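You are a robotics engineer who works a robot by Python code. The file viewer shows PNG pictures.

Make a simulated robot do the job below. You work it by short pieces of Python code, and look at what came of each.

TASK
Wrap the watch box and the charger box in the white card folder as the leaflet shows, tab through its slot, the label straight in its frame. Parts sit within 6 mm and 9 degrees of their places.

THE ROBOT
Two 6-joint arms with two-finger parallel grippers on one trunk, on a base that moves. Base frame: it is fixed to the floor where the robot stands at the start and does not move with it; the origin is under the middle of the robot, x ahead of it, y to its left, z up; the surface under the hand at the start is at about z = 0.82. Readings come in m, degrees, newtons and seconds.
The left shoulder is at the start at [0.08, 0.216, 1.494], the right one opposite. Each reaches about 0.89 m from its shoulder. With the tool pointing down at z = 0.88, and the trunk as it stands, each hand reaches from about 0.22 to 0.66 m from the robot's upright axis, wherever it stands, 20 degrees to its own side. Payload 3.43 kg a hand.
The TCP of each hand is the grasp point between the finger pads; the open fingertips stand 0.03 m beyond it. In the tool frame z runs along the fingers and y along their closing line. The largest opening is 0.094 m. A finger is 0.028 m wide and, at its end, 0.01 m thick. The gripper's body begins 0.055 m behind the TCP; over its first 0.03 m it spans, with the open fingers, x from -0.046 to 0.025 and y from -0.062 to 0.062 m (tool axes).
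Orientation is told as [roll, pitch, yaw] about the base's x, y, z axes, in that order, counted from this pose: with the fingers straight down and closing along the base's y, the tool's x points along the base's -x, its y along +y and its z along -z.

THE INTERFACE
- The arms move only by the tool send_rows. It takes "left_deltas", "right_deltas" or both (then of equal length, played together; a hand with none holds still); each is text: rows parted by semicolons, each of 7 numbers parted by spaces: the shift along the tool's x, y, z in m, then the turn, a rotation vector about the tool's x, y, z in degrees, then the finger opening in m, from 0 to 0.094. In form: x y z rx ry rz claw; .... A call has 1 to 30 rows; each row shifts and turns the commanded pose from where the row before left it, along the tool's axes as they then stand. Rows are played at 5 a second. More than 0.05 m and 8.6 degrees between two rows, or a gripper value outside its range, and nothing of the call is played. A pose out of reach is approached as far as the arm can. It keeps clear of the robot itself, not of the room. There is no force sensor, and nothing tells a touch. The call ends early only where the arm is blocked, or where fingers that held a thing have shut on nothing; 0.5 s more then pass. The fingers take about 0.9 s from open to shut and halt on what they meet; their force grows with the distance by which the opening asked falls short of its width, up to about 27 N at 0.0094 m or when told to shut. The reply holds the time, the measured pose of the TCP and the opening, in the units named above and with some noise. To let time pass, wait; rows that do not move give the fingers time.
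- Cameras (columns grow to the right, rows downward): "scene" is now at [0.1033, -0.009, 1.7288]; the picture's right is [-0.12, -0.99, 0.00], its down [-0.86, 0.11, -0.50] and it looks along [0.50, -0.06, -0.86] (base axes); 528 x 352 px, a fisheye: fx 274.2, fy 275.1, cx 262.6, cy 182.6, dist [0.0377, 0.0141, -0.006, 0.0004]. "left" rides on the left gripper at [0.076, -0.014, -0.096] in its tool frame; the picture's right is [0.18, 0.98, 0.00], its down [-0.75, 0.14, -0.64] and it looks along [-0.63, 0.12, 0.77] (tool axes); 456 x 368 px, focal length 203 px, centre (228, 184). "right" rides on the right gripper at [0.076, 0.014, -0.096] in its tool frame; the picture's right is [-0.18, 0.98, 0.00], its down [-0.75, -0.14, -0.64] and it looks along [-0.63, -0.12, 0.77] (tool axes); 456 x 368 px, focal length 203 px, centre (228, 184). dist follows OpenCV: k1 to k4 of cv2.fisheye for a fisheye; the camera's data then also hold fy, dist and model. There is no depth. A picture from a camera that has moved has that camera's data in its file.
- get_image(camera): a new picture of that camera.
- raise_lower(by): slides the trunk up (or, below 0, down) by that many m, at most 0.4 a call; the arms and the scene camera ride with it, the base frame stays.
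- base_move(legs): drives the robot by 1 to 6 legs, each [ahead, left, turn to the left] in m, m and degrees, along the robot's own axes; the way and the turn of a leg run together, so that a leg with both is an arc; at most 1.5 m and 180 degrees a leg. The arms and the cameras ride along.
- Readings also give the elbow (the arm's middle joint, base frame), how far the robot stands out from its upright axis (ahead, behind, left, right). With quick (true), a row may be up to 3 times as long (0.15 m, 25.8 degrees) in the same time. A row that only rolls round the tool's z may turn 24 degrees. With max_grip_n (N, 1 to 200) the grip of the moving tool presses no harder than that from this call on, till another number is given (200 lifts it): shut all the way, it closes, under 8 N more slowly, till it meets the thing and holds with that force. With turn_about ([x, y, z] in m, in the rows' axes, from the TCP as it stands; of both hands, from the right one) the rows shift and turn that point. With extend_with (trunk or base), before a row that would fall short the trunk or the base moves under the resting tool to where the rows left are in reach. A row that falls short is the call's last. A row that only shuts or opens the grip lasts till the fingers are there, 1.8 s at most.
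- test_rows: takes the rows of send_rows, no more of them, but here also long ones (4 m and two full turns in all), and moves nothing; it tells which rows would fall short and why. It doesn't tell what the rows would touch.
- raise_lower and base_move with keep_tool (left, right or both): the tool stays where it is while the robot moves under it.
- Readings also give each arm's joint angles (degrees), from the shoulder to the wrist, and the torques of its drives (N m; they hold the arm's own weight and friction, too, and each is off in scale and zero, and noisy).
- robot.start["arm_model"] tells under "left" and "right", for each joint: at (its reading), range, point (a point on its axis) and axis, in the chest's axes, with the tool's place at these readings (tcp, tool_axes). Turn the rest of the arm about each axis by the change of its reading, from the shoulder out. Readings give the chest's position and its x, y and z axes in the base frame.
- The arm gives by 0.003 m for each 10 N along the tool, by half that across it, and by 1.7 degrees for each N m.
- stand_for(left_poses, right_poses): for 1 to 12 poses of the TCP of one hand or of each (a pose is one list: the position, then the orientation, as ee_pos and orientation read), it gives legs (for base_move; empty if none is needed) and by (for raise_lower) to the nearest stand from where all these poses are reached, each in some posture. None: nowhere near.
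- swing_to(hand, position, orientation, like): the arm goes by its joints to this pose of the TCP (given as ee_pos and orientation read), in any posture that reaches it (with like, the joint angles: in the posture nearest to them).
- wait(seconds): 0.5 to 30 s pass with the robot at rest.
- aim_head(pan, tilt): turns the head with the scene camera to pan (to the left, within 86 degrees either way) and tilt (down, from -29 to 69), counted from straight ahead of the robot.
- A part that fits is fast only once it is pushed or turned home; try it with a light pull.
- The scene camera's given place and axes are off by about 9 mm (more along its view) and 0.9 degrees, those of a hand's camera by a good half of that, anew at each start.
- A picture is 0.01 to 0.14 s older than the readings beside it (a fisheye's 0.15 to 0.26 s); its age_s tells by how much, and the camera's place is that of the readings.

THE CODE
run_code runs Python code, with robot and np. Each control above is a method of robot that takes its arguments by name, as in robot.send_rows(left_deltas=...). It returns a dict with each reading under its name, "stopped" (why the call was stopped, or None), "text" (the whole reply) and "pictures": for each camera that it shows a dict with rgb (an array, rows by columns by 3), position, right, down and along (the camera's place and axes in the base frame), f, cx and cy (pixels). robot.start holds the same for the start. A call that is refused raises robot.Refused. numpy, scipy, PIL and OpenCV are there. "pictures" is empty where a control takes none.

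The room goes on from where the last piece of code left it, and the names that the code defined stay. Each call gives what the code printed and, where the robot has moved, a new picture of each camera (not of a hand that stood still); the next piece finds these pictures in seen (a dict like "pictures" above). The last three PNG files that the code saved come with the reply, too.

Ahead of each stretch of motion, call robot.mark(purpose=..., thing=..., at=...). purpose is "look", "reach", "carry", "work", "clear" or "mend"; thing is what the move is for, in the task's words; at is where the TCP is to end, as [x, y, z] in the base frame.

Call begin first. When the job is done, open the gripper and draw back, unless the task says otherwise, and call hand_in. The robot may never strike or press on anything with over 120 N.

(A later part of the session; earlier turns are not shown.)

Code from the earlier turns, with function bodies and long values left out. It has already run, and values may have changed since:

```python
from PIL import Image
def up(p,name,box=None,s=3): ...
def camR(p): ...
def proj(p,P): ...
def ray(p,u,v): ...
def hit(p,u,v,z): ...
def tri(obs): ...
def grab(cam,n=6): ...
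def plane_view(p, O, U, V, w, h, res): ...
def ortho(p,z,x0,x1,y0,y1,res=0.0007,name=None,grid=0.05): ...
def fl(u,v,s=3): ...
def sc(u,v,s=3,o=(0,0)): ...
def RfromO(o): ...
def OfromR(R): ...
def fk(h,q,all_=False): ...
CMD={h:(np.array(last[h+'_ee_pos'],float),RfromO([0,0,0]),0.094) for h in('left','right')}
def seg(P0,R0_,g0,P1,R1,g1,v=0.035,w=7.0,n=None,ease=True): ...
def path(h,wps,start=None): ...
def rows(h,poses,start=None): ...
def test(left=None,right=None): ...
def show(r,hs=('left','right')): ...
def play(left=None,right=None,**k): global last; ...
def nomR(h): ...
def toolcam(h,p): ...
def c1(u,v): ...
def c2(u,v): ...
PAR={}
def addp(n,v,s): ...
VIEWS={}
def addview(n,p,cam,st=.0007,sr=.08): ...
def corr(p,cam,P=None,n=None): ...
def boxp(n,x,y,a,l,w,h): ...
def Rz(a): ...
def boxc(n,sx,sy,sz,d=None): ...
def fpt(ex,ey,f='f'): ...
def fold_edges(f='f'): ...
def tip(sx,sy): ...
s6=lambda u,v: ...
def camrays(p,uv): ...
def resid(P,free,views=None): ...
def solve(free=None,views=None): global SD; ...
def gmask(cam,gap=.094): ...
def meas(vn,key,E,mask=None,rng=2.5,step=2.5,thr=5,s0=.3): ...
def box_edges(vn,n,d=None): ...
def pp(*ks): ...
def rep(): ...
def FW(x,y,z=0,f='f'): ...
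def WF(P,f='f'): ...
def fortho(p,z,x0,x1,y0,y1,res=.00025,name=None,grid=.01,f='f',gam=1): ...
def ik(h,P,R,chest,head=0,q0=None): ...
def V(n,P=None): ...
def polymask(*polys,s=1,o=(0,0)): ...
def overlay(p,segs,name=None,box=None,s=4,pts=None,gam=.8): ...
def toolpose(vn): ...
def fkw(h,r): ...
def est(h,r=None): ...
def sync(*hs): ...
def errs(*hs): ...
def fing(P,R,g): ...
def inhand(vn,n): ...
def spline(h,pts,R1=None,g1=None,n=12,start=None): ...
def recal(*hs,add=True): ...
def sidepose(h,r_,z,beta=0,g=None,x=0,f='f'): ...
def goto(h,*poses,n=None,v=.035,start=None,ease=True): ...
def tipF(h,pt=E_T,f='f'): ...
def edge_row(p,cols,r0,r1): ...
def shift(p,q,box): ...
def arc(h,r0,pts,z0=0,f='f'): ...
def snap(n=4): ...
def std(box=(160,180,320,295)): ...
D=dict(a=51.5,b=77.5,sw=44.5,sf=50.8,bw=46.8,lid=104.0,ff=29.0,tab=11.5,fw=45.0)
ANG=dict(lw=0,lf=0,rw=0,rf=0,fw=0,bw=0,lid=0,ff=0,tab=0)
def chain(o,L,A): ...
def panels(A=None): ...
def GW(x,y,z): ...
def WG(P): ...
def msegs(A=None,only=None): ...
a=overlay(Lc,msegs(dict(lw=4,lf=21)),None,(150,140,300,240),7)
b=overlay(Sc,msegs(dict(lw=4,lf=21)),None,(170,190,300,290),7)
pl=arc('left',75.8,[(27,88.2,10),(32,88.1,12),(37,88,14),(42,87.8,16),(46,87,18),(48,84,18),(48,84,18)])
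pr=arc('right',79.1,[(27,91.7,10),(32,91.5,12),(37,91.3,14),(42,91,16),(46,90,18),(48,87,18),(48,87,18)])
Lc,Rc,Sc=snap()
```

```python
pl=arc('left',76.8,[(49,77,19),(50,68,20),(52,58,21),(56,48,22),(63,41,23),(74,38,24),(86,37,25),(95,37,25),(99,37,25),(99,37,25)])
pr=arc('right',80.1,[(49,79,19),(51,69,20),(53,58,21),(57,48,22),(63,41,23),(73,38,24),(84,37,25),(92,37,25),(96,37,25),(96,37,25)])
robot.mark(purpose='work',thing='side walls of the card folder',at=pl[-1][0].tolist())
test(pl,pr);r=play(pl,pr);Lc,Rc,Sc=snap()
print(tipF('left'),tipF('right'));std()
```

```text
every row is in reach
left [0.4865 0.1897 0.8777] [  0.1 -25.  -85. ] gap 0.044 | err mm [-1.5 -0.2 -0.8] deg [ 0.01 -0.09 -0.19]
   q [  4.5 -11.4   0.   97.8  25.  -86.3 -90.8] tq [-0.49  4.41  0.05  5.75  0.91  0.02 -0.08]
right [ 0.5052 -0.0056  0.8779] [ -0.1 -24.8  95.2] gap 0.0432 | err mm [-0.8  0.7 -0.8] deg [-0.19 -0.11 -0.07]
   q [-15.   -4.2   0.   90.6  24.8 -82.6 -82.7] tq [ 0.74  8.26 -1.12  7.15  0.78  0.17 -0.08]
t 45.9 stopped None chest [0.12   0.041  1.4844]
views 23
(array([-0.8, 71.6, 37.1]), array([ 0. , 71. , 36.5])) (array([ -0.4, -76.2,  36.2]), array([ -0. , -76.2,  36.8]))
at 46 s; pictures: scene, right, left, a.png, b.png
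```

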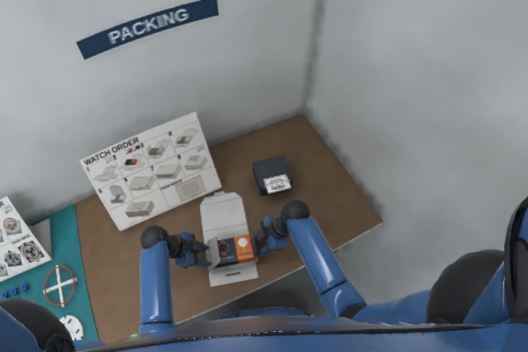

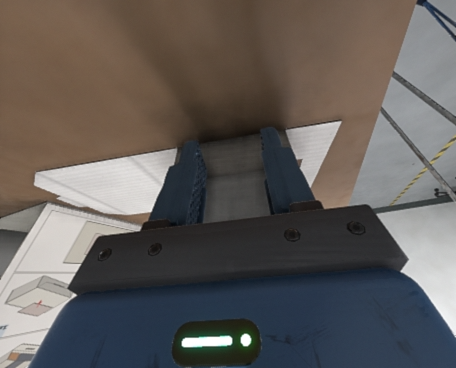

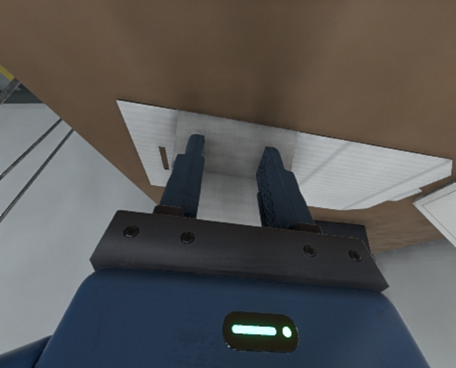

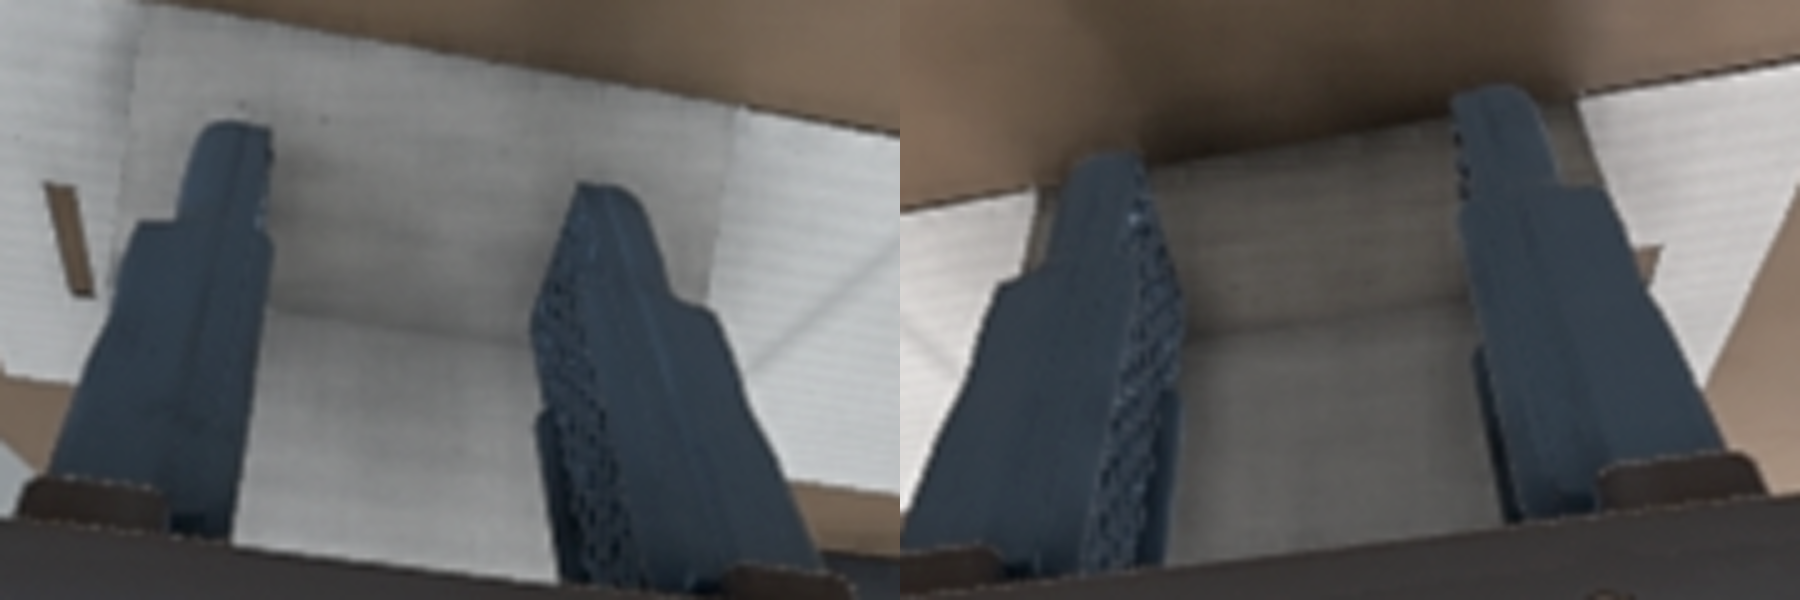

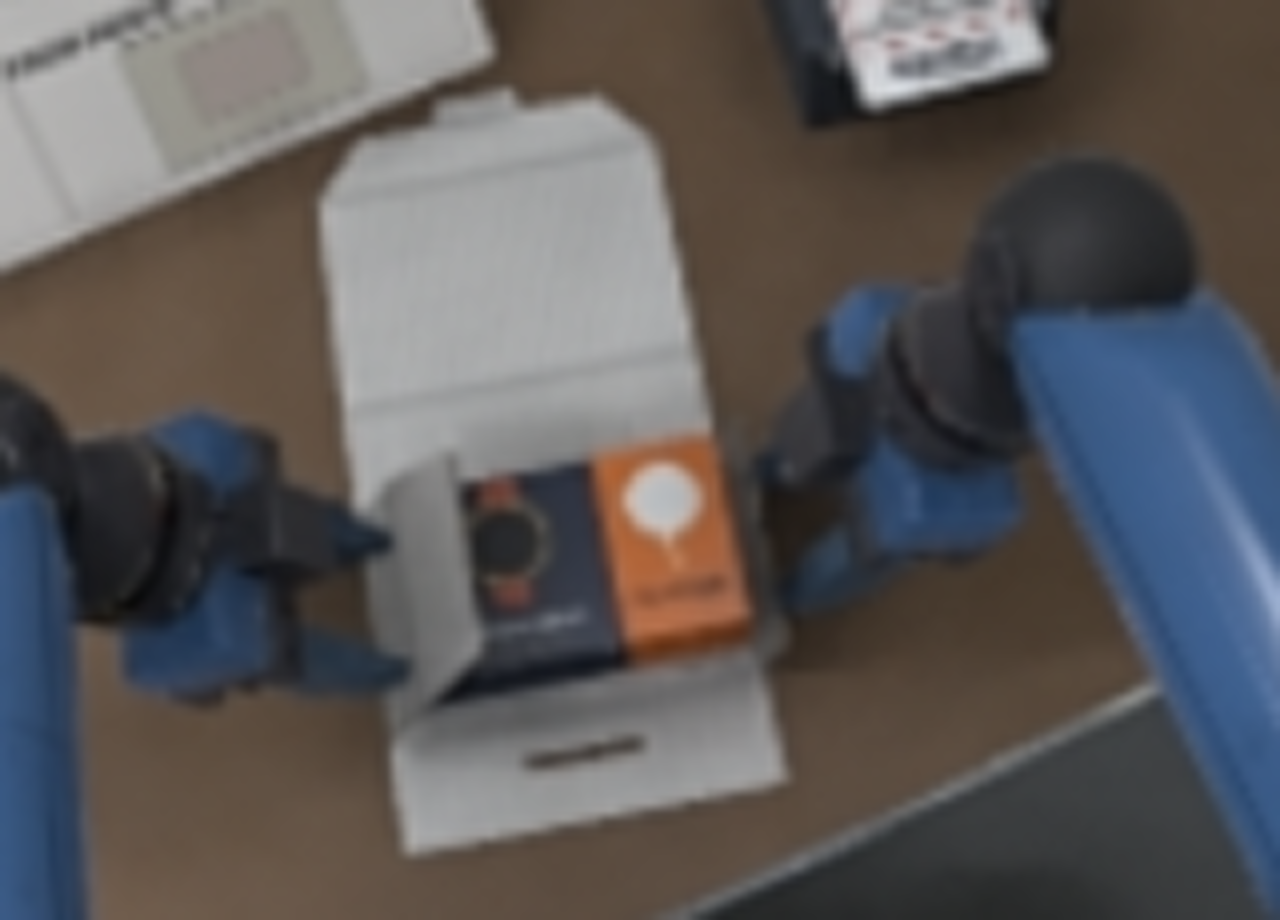

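```python
def regview(*vs,st=.0008,sr=.1):
    for v in vs: addview(v,*VIEWS[v],st,sr)
def vpar(*vs): return [f'{v}_{k}{i}' for v in vs for k in'tr' for i in range(3)]
def flatE(front=True,lid=True):
    E=fold_edges('g');k=([0,1] if front else [])+([7,8,9] if lid else []);return [E[i] for i in k]+[E[i+12] for i in k]
def fitg(i,gl,gr,E,rgs=(4,2),cams='LRS'):
    vs=[c+str(i) for c in cams];regview(*vs)
    for rg in rgs:
        for v in vs: meas(v,'g',E,gmask('left',gl) if v[0]=='L' else gmask('right',gr) if v[0]=='R' else None,rg)
        solve(['gx','gy','ga']+vpar(*vs),vs)
    print('folder vs first',WF(GW(0,0,0))*1000,np.degrees(PAR['ga']))
    global Lc,Rc,Sc;Lc,Rc,Sc=[V(c+str(i)) for c in 'LRS']
PAR['gx'],PAR['gy']=FW(0,.012)[:2]
fitg(23,.044,.043,flatE())
def gbox(n,x,y,a=0):
    c=GW(x,y,0)
    for k,v in(('x',c[0]),('y',c[1]),('a',PAR['ga']+np.radians(a)),('z',.0015)): addp(n+k,v,.1)
def bsegs(vn): return box_edges(vn,'U','W')+box_edges(vn,'K','C')
gbox('U',2,15.5);gbox('K',3,-50)
A=dict(lw=120,lf=18,rw=74,rf=10)
a=overlay(Lc,msegs(A),None,(100,80,456,230),4);b=overlay(Rc,msegs(A),None,(20,80,376,230),4)
Image.fromarray(np.vstack([a,b])).save('a.png');overlay(Sc,msegs(A)+bsegs('S23'),'b.png',(185,215,275,290),14)
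```

```text
cost 19.7 n 384
cost 16.5 n 387
folder vs first [ 3.6349 11.3993  0.    ] 5.323266115911124
at 46 s; pictures: a.png, b.png
```

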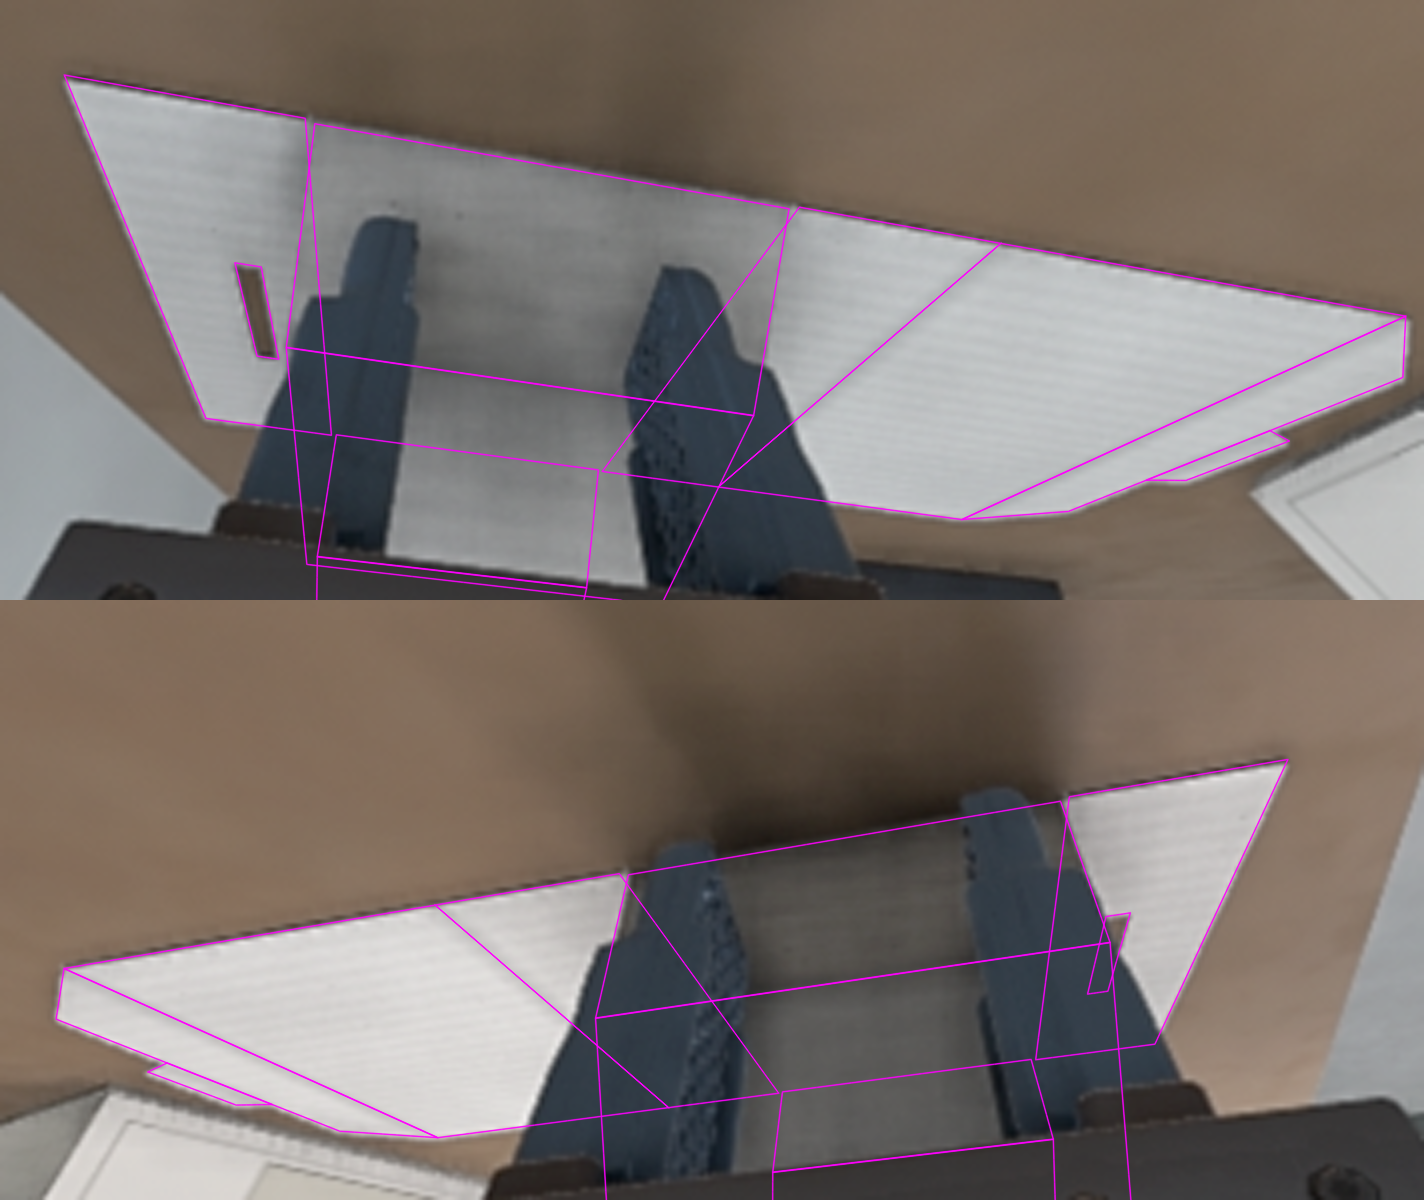

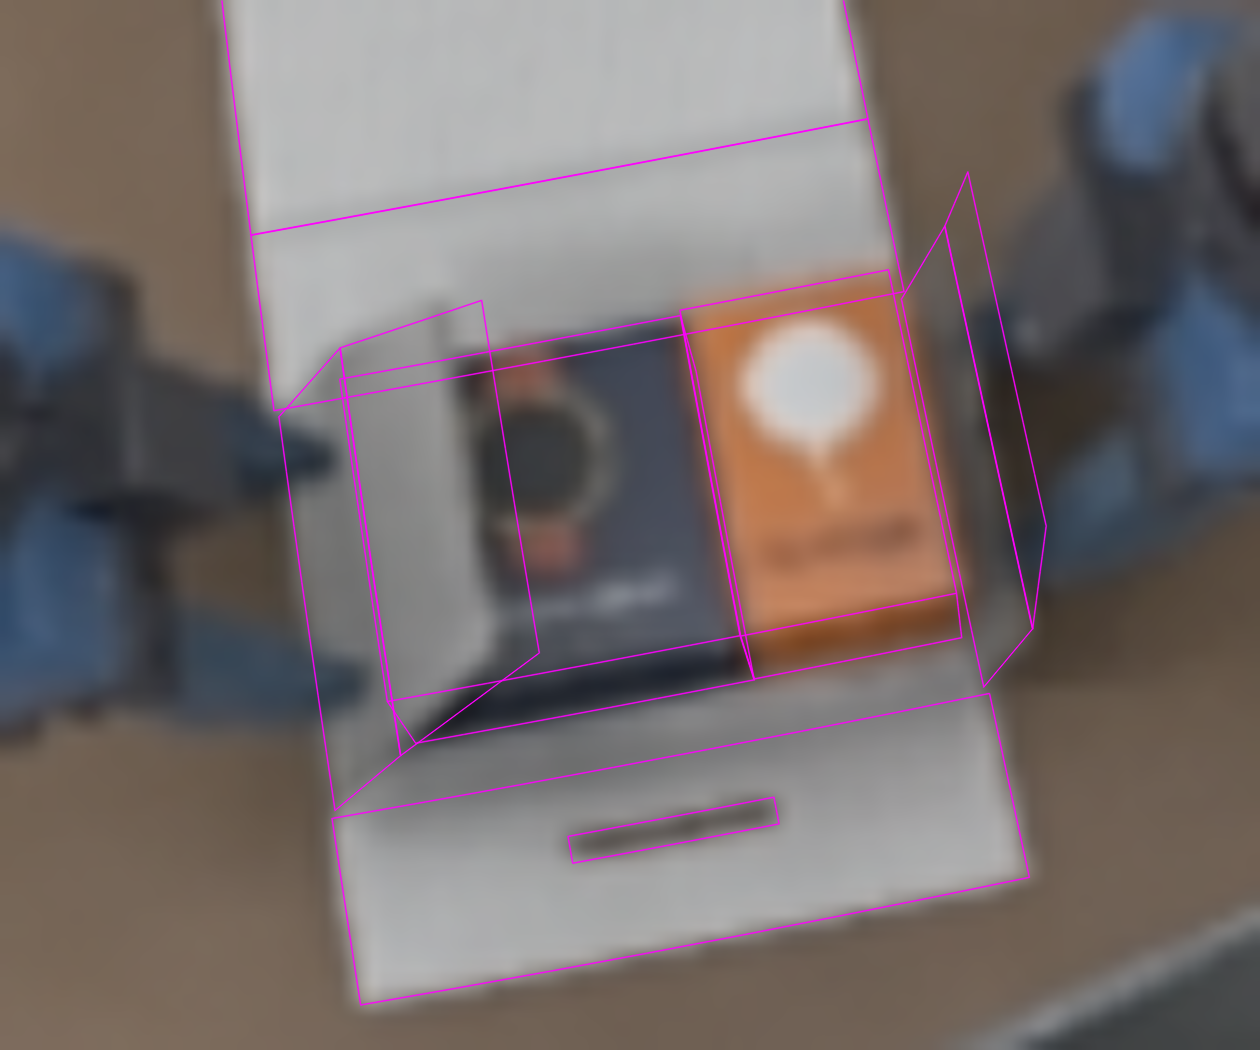

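```python
SP=lambda h,*a,**k:sidepose(h,*a,f='g',**k)
print(tipF('left',f='g'),tipF('right',f='g'))
pl=[SP('left',r_,z,25,x=-3) for r_,z in((66,36.5),(75,33),(80,20),(79.5,6),(79.5,6))]
robot.mark(purpose='mend',thing='watch box and side walls',at=pl[-1][0].tolist())
r=play(pl);Lc,Rc,Sc=snap();fitg(24,.044,.043,flatE())
print(tipF('left',f='g'),tipF('right',f='g'))
def show3(A,bl=(100,40,456,230),br=(20,40,376,230),bs=(185,215,275,290),only=None):
    a=overlay(Lc,msegs(A,only),None,bl,4);b=overlay(Rc,msegs(A,only),None,br,4);Image.fromarray(np.vstack([a,b])).save('a.png')
    s=int(900/(bs[2]-bs[0]));Image.fromarray(np.hstack([overlay(Sc,msegs(A,only),None,bs,s),overlay(Sc,[],None,bs,s)])).save('b.png')
show3(dict(lw=85,lf=8,rw=74,rf=20))
```

```text
(array([-4.4, 60.2, 37.1]), array([-3.5, 59.6, 36.5])) (array([ -4.1, -87.6,  36.2]), array([ -3.8, -87.6,  36.8]))
left [0.4868 0.211  0.8537] [  0.  -25.  -84.9] gap 0.044 | err mm [0.1 1.2 5.8] deg [ 0.    0.   -0.22]
   q [  8.7  -9.9   0.   91.6  25.1 -83.8 -96.5] tq [-0.37  2.31  0.34  3.89 -0.35  0.34 -0.06]
t 47.1 stopped None chest [0.119  0.0395 1.4847]
views 24
cost 91.4 n 333
cost 22.1 n 336
folder vs first [ 3.5738 10.6371  0.    ] 5.277871592253101
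(array([-2.2, 80.9, 11.7]), array([-3. , 80.3,  6. ])) (array([ -4.6, -88.1,  36.2]), array([ -3.6, -86.9,  36.8]))
at 47 s; pictures: scene, left, a.png, b.png
```

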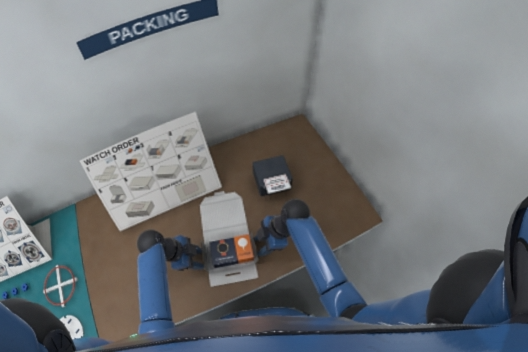

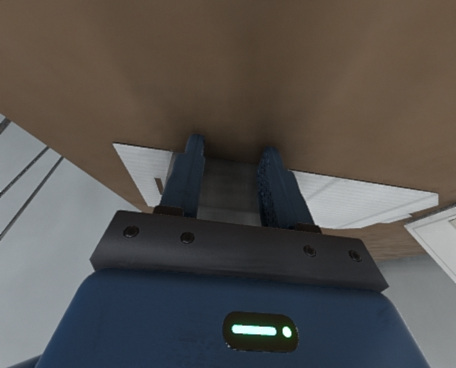

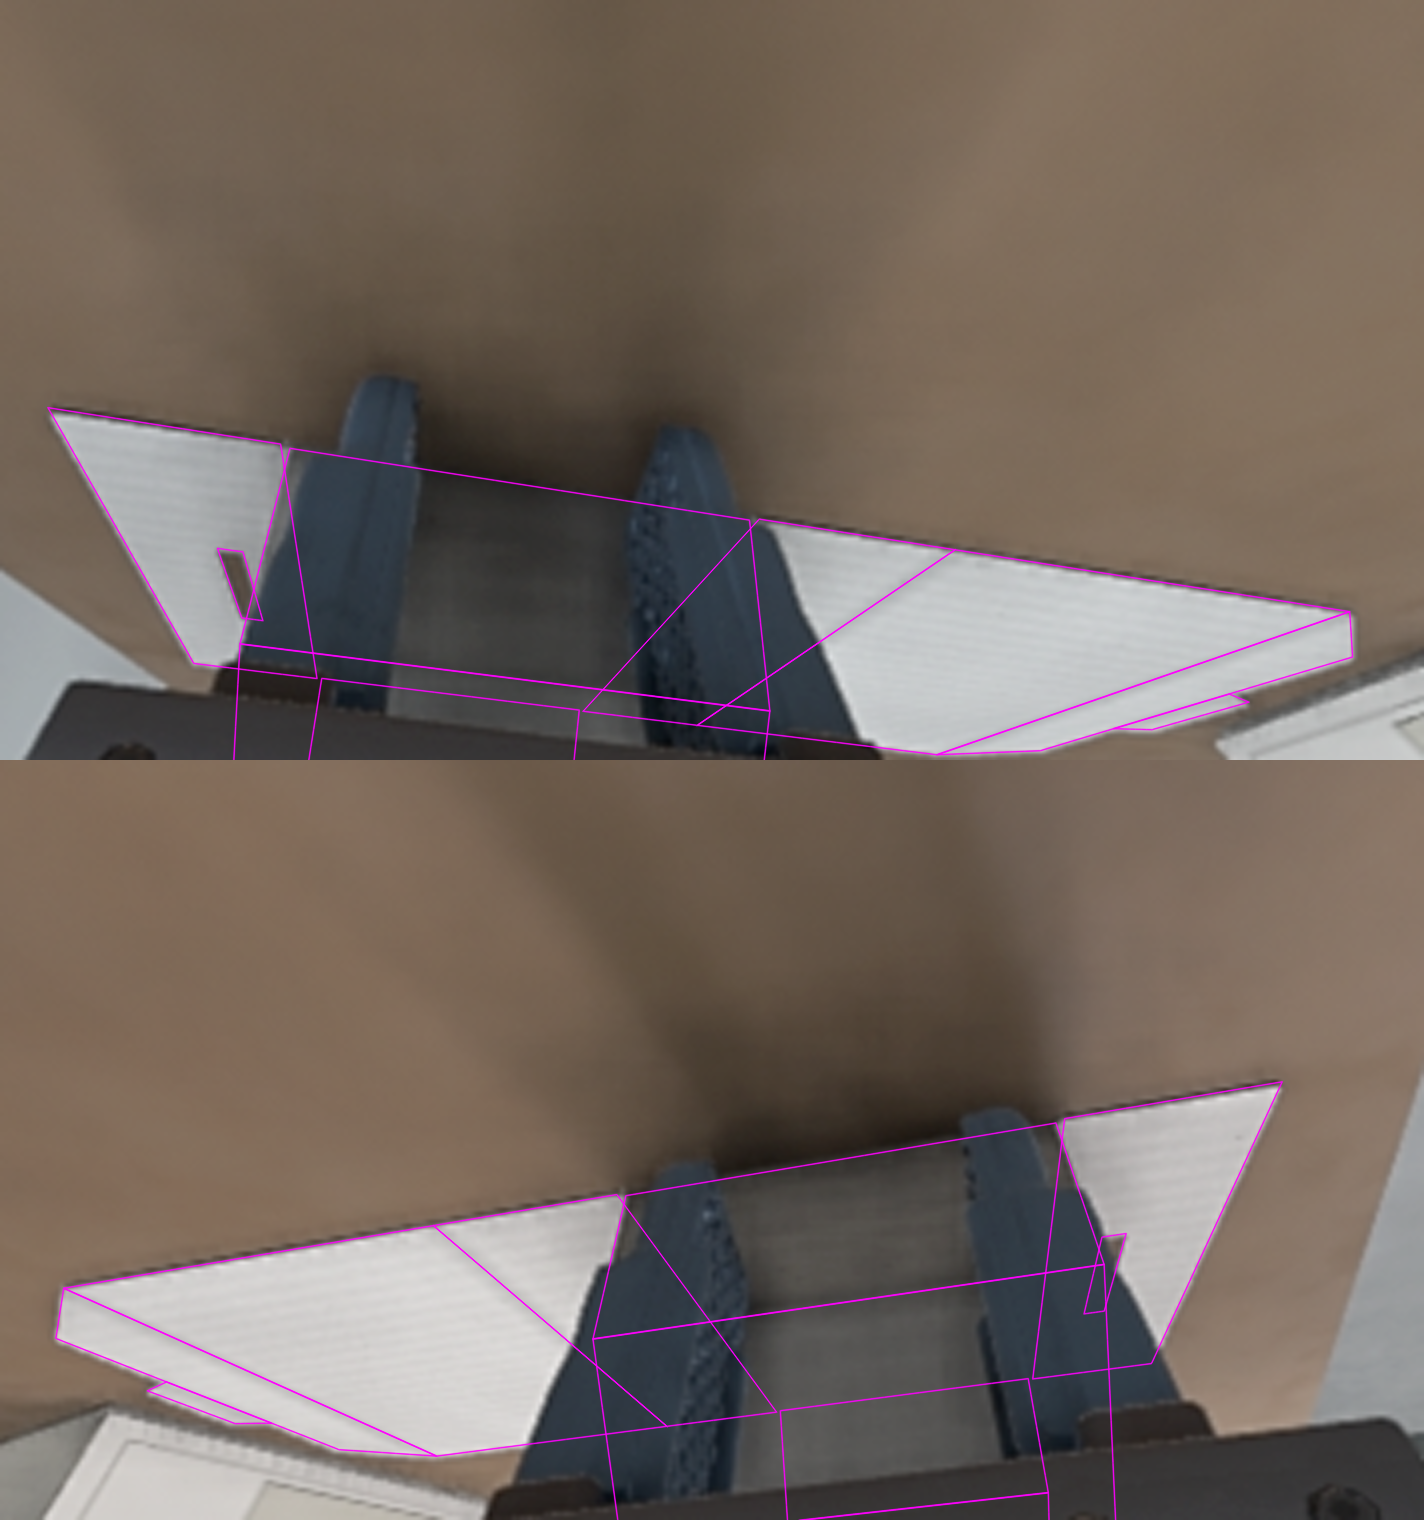

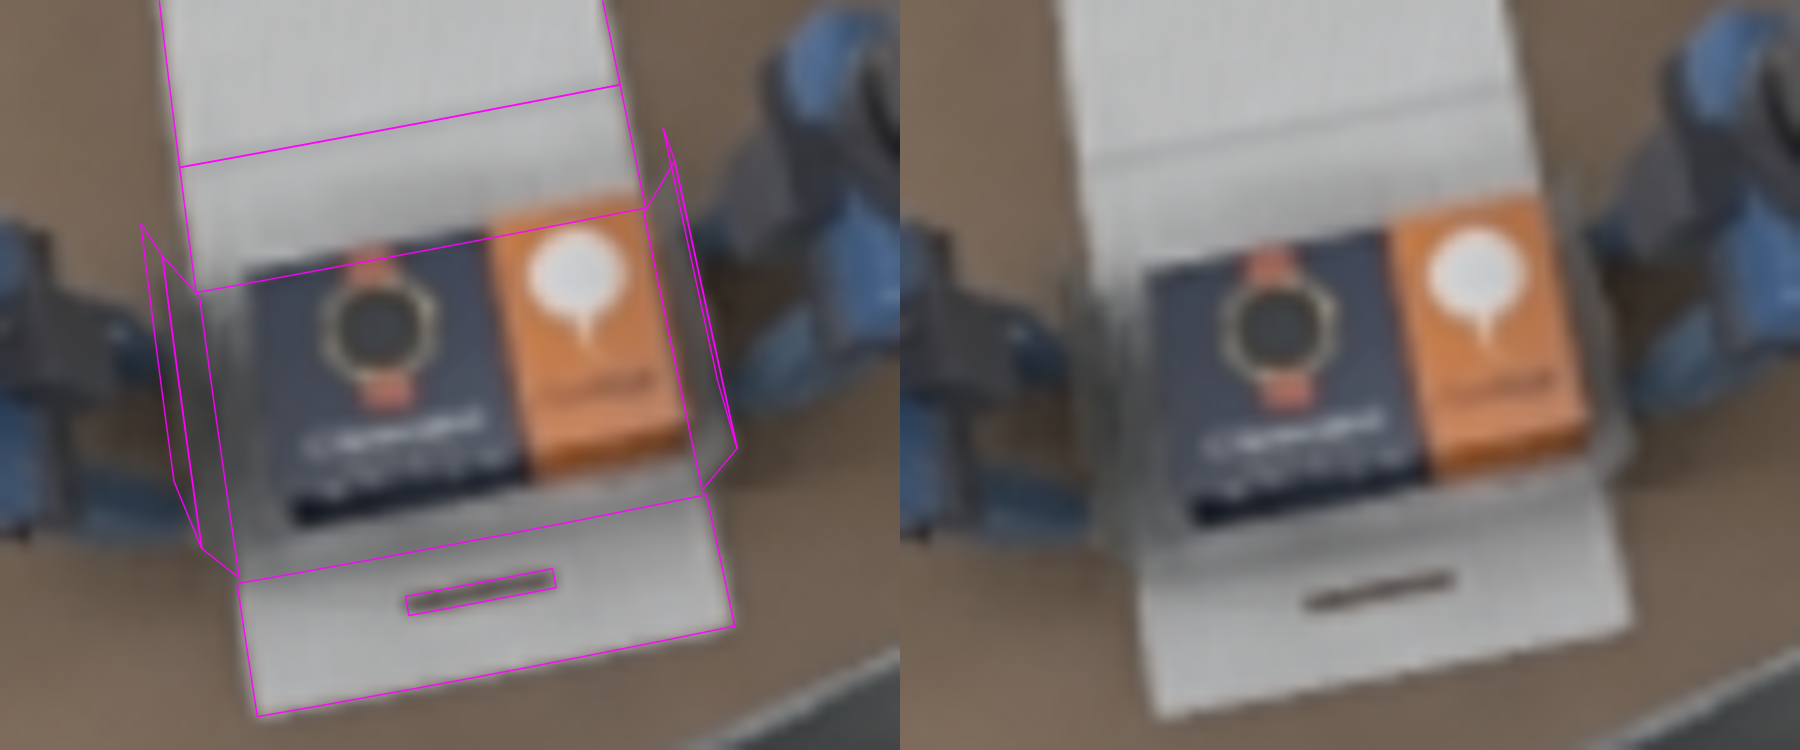

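```python
pl=[SP('left',r_,z,b,x=-3) for r_,z,b in((80,10.5,18),(79.5,7,11))]
pr=[CMD['right']]+[SP('right',r_,z,25,x=-3.6) for r_,z in((83,37.5),(78,37.5),(73,37),(68.5,36),(65.5,35.2),(65.5,35.2))]
robot.mark(purpose='mend',thing='right side wall and watch box',at=pr[-1][0].tolist())
r=play(pl,pr);Lc,Rc,Sc=snap();fitg(25,.044,.043,flatE())
print(tipF('left',f='g'),tipF('right',f='g'))
gbox('U',2,28.5);gbox('K',3,-37)
A=dict(lw=88,lf=8,rw=110,rf=20);show3(A)
overlay(Sc,bsegs('S25'),'c.png',(185,215,275,290),12)
```

```text
left [0.4861 0.2031 0.8545] [ -0.1 -10.9 -84.8] gap 0.044 | err mm [-1.2 -0.   0.2] deg [ 0.09  0.11 -0.1 ]
   q [ -2.6 -10.5   0.   95.3  10.8 -83.4 -83.1] tq [-0.32  5.46  0.39  7.27  0.65  0.22 -0.03]
right [0.5037 0.0144 0.8755] [ -0.1 -24.9  95.1] gap 0.0432 | err mm [-0.4 -0.6 -1.6] deg [-0.09 -0.1  -0.22]
   q [-18.7  -3.6   0.   89.8  24.5 -80.8 -79.5] tq [-0.3   8.75 -0.73  6.78  0.98  0.4  -0.05]
t 48.5 stopped None chest [0.1189 0.0392 1.4857]
views 25
cost 52.8 n 357
cost 18.5 n 358
folder vs first [ 3.6421 10.6936  0.    ] 5.177819631513493
(array([-4.3, 79.5,  7.6]), array([-3.2, 79.4,  7. ])) (array([ -4.3, -66.7,  35.2]), array([ -3.6, -65.6,  35.2]))
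at 49 s; pictures: scene, right, left, a.png, b.png, c.png
```

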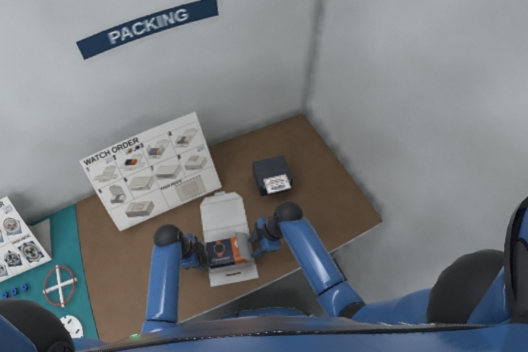

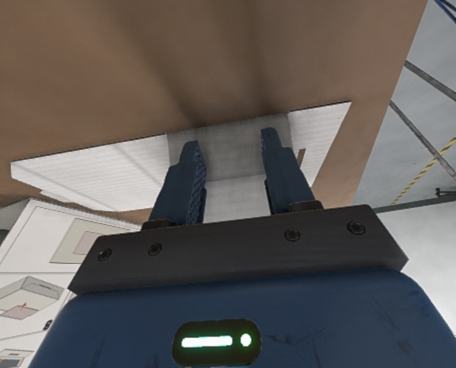

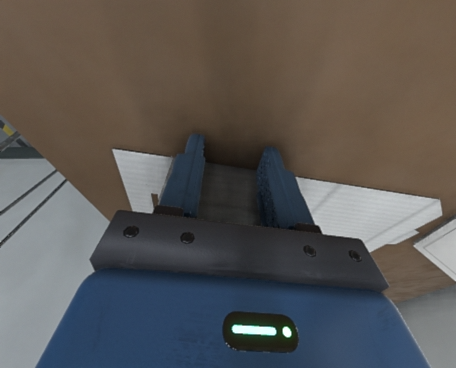

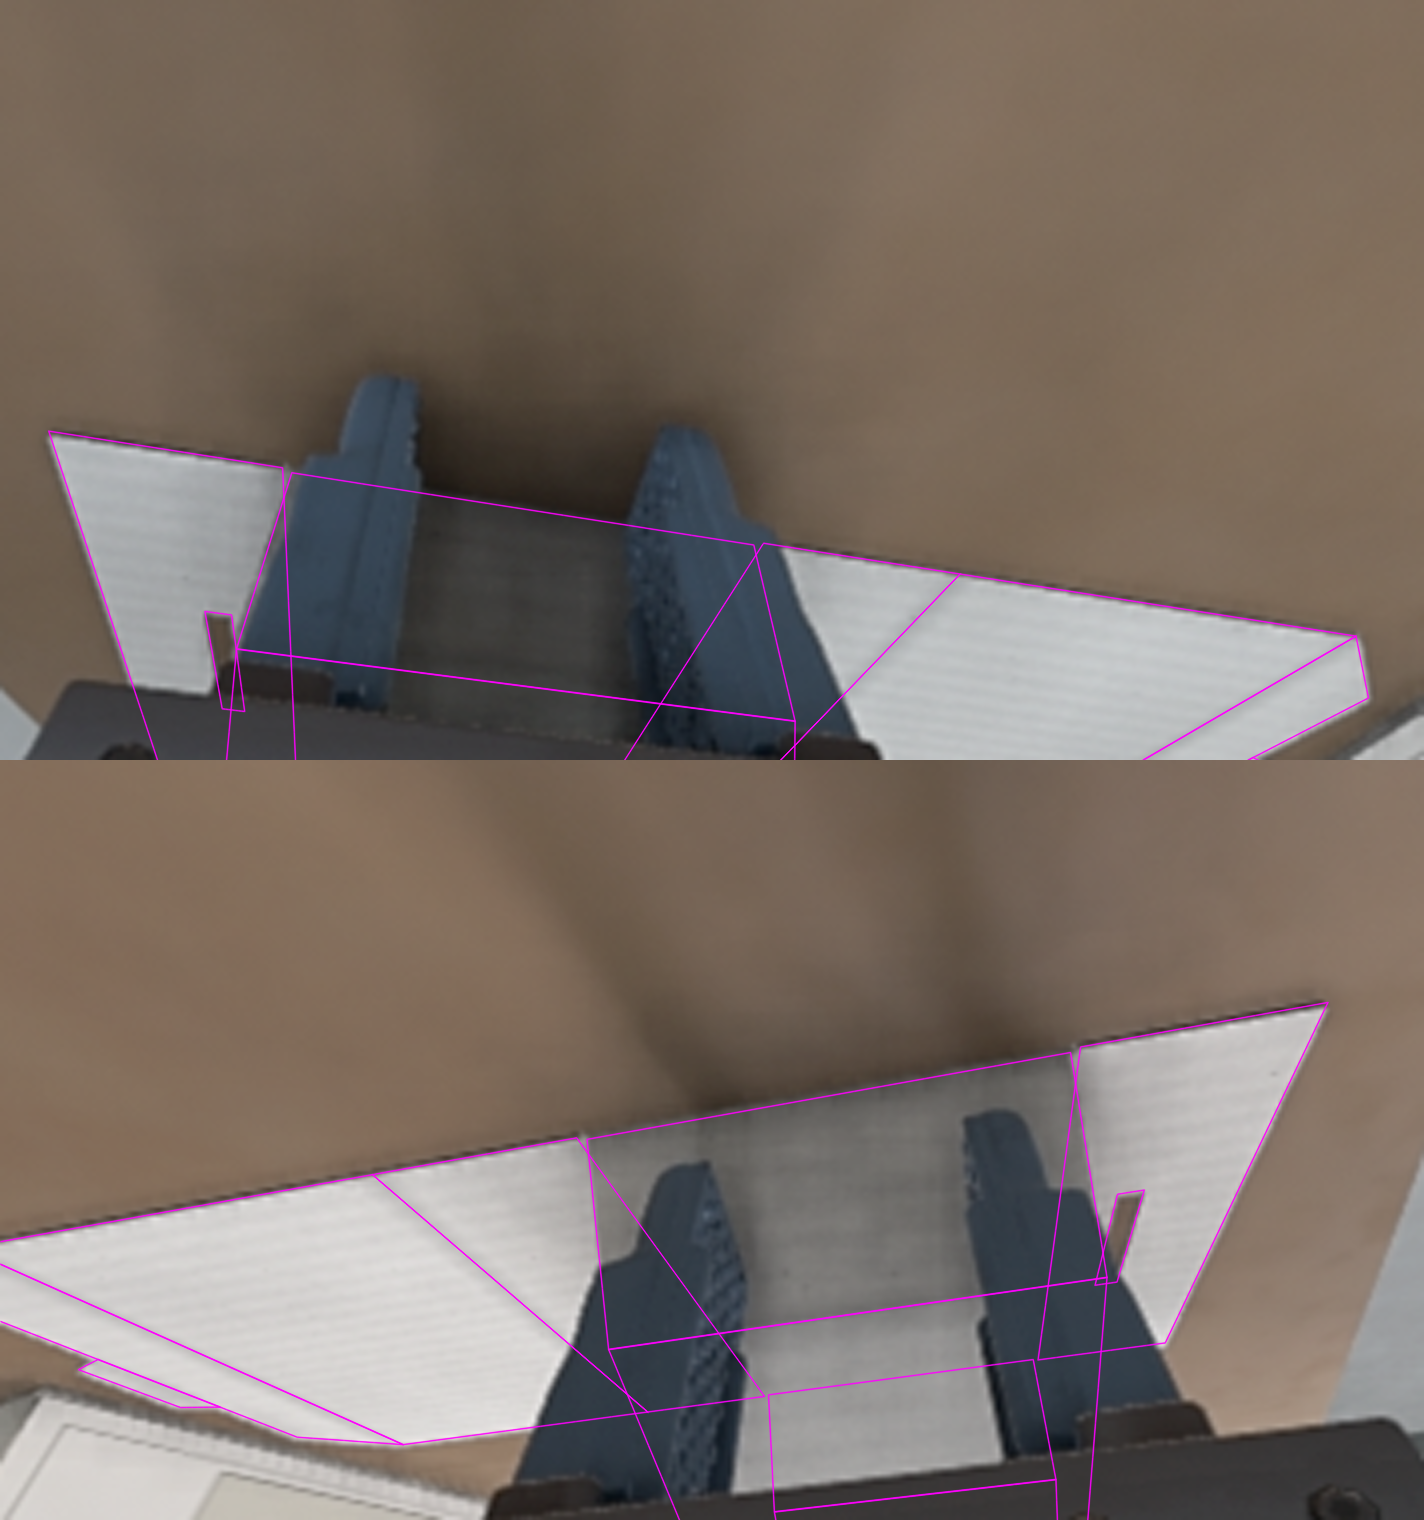

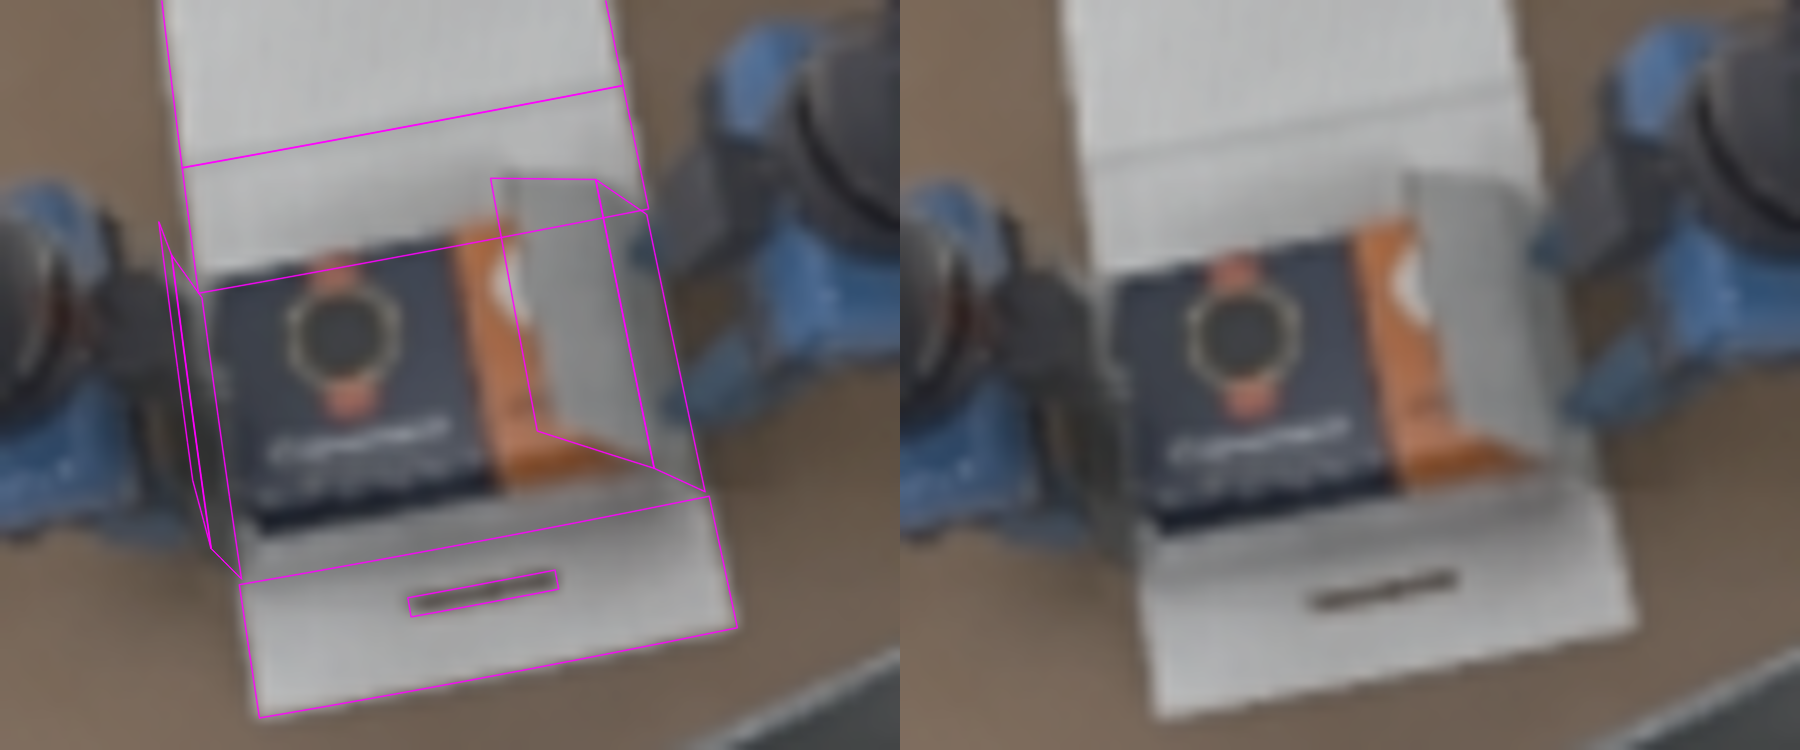

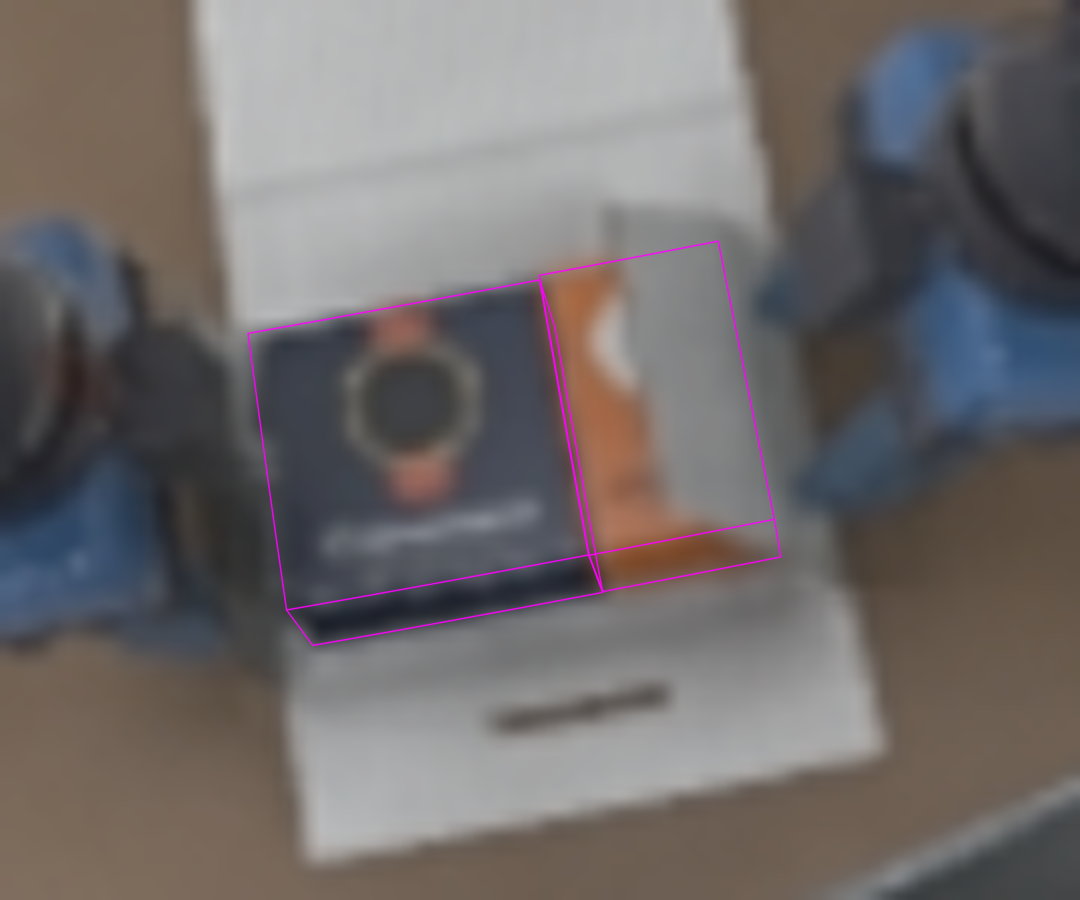

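```python
last=robot.wait(seconds=6)
robot.mark(purpose='mend',thing='charger box',at=GW(4,-38.5,82).tolist())
pr=[SP('right',*a,x=x) for a,x in(((76,39,24,.044),-3.6),((92,46,21,.05),-3),((102,72,17,.07),-1),((96,100,12,.094),1),((72,108,7,.094),3),((42,100,2,.094),4),((27,75,0,.094),4),((25,54,0,.094),4),((25,54,0,.094),4))]
pl=[CMD['left']]*3+[SP('left',*a,x=x) for a,x in(((88,14,13),-3),((96,38,16),-2),((99,62,19),-1),((99,76,22),0))]
test(pl,pr);r=play(pl,pr);recal('left','right');Lc,Rc,Sc=snap();fitg(26,.044,.094,flatE())
print(tipF('left',f='g'),tipF('right',f='g'))
gbox('U',2,27);gbox('K',4,-38.5)
A=dict(lw=84,lf=8,rw=75,rf=14);show3(A,br=(20,0,376,230))
overlay(Rc,bsegs('R26'),'c.png',(100,0,376,230),5)
```

```text
every row is in reach
left [0.4874 0.229  0.918 ] [  0.1 -21.8 -84.7] gap 0.044 | err mm [-0.9  1.4 -1.2] deg [ 0.21 -0.07  0.16]
   q [ 10.2 -11.3   0.  105.7  21.9 -95.7 -92.7] tq [ 0.12  5.59  0.32  7.08  0.34  0.18 -0.01]
right [0.503  0.0677 0.9044] [-0.1 -0.1 95.2] gap 0.0935 | err mm [-3.9  0.3 -0. ] deg [ 0.11 -0.09  0.02]
   q [-38.6   5.4   0.   88.    0.1 -93.4 -56.9] tq [ 0.53 11.26 -0.84  7.1   0.13  0.17 -0.18]
t 56.6 stopped None chest [0.1191 0.0391 1.4857]
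left recal [-0.1  0.1  0. ] [ 0.02 -0.02  0.02] act-cmd mm [[-1.3, -0.2, 0.0], [-0.2, 0.4, -0.1], [-0.4, 0.8, -0.0]]
right recal [-0.6 -0.1  0.1] [0.02 0.   0.05] act-cmd mm [[1.9, 0.2, -0.1], [0.6, 0.6, 1.2], [-2.4, -0.6, 0.4]]
views 26
cost 161.0 n 367
cost 40.1 n 359
folder vs first [3.6011 9.8363 0.    ] 5.266511122541892
(array([ -0.1, 100.9,  75.9]), array([  0.1, 100. ,  76. ])) (array([  0.9, -24.6,  54.5]), array([  3.4, -24.2,  54.1]))
at 57 s; pictures: scene, right, left, a.png, b.png, c.png
```

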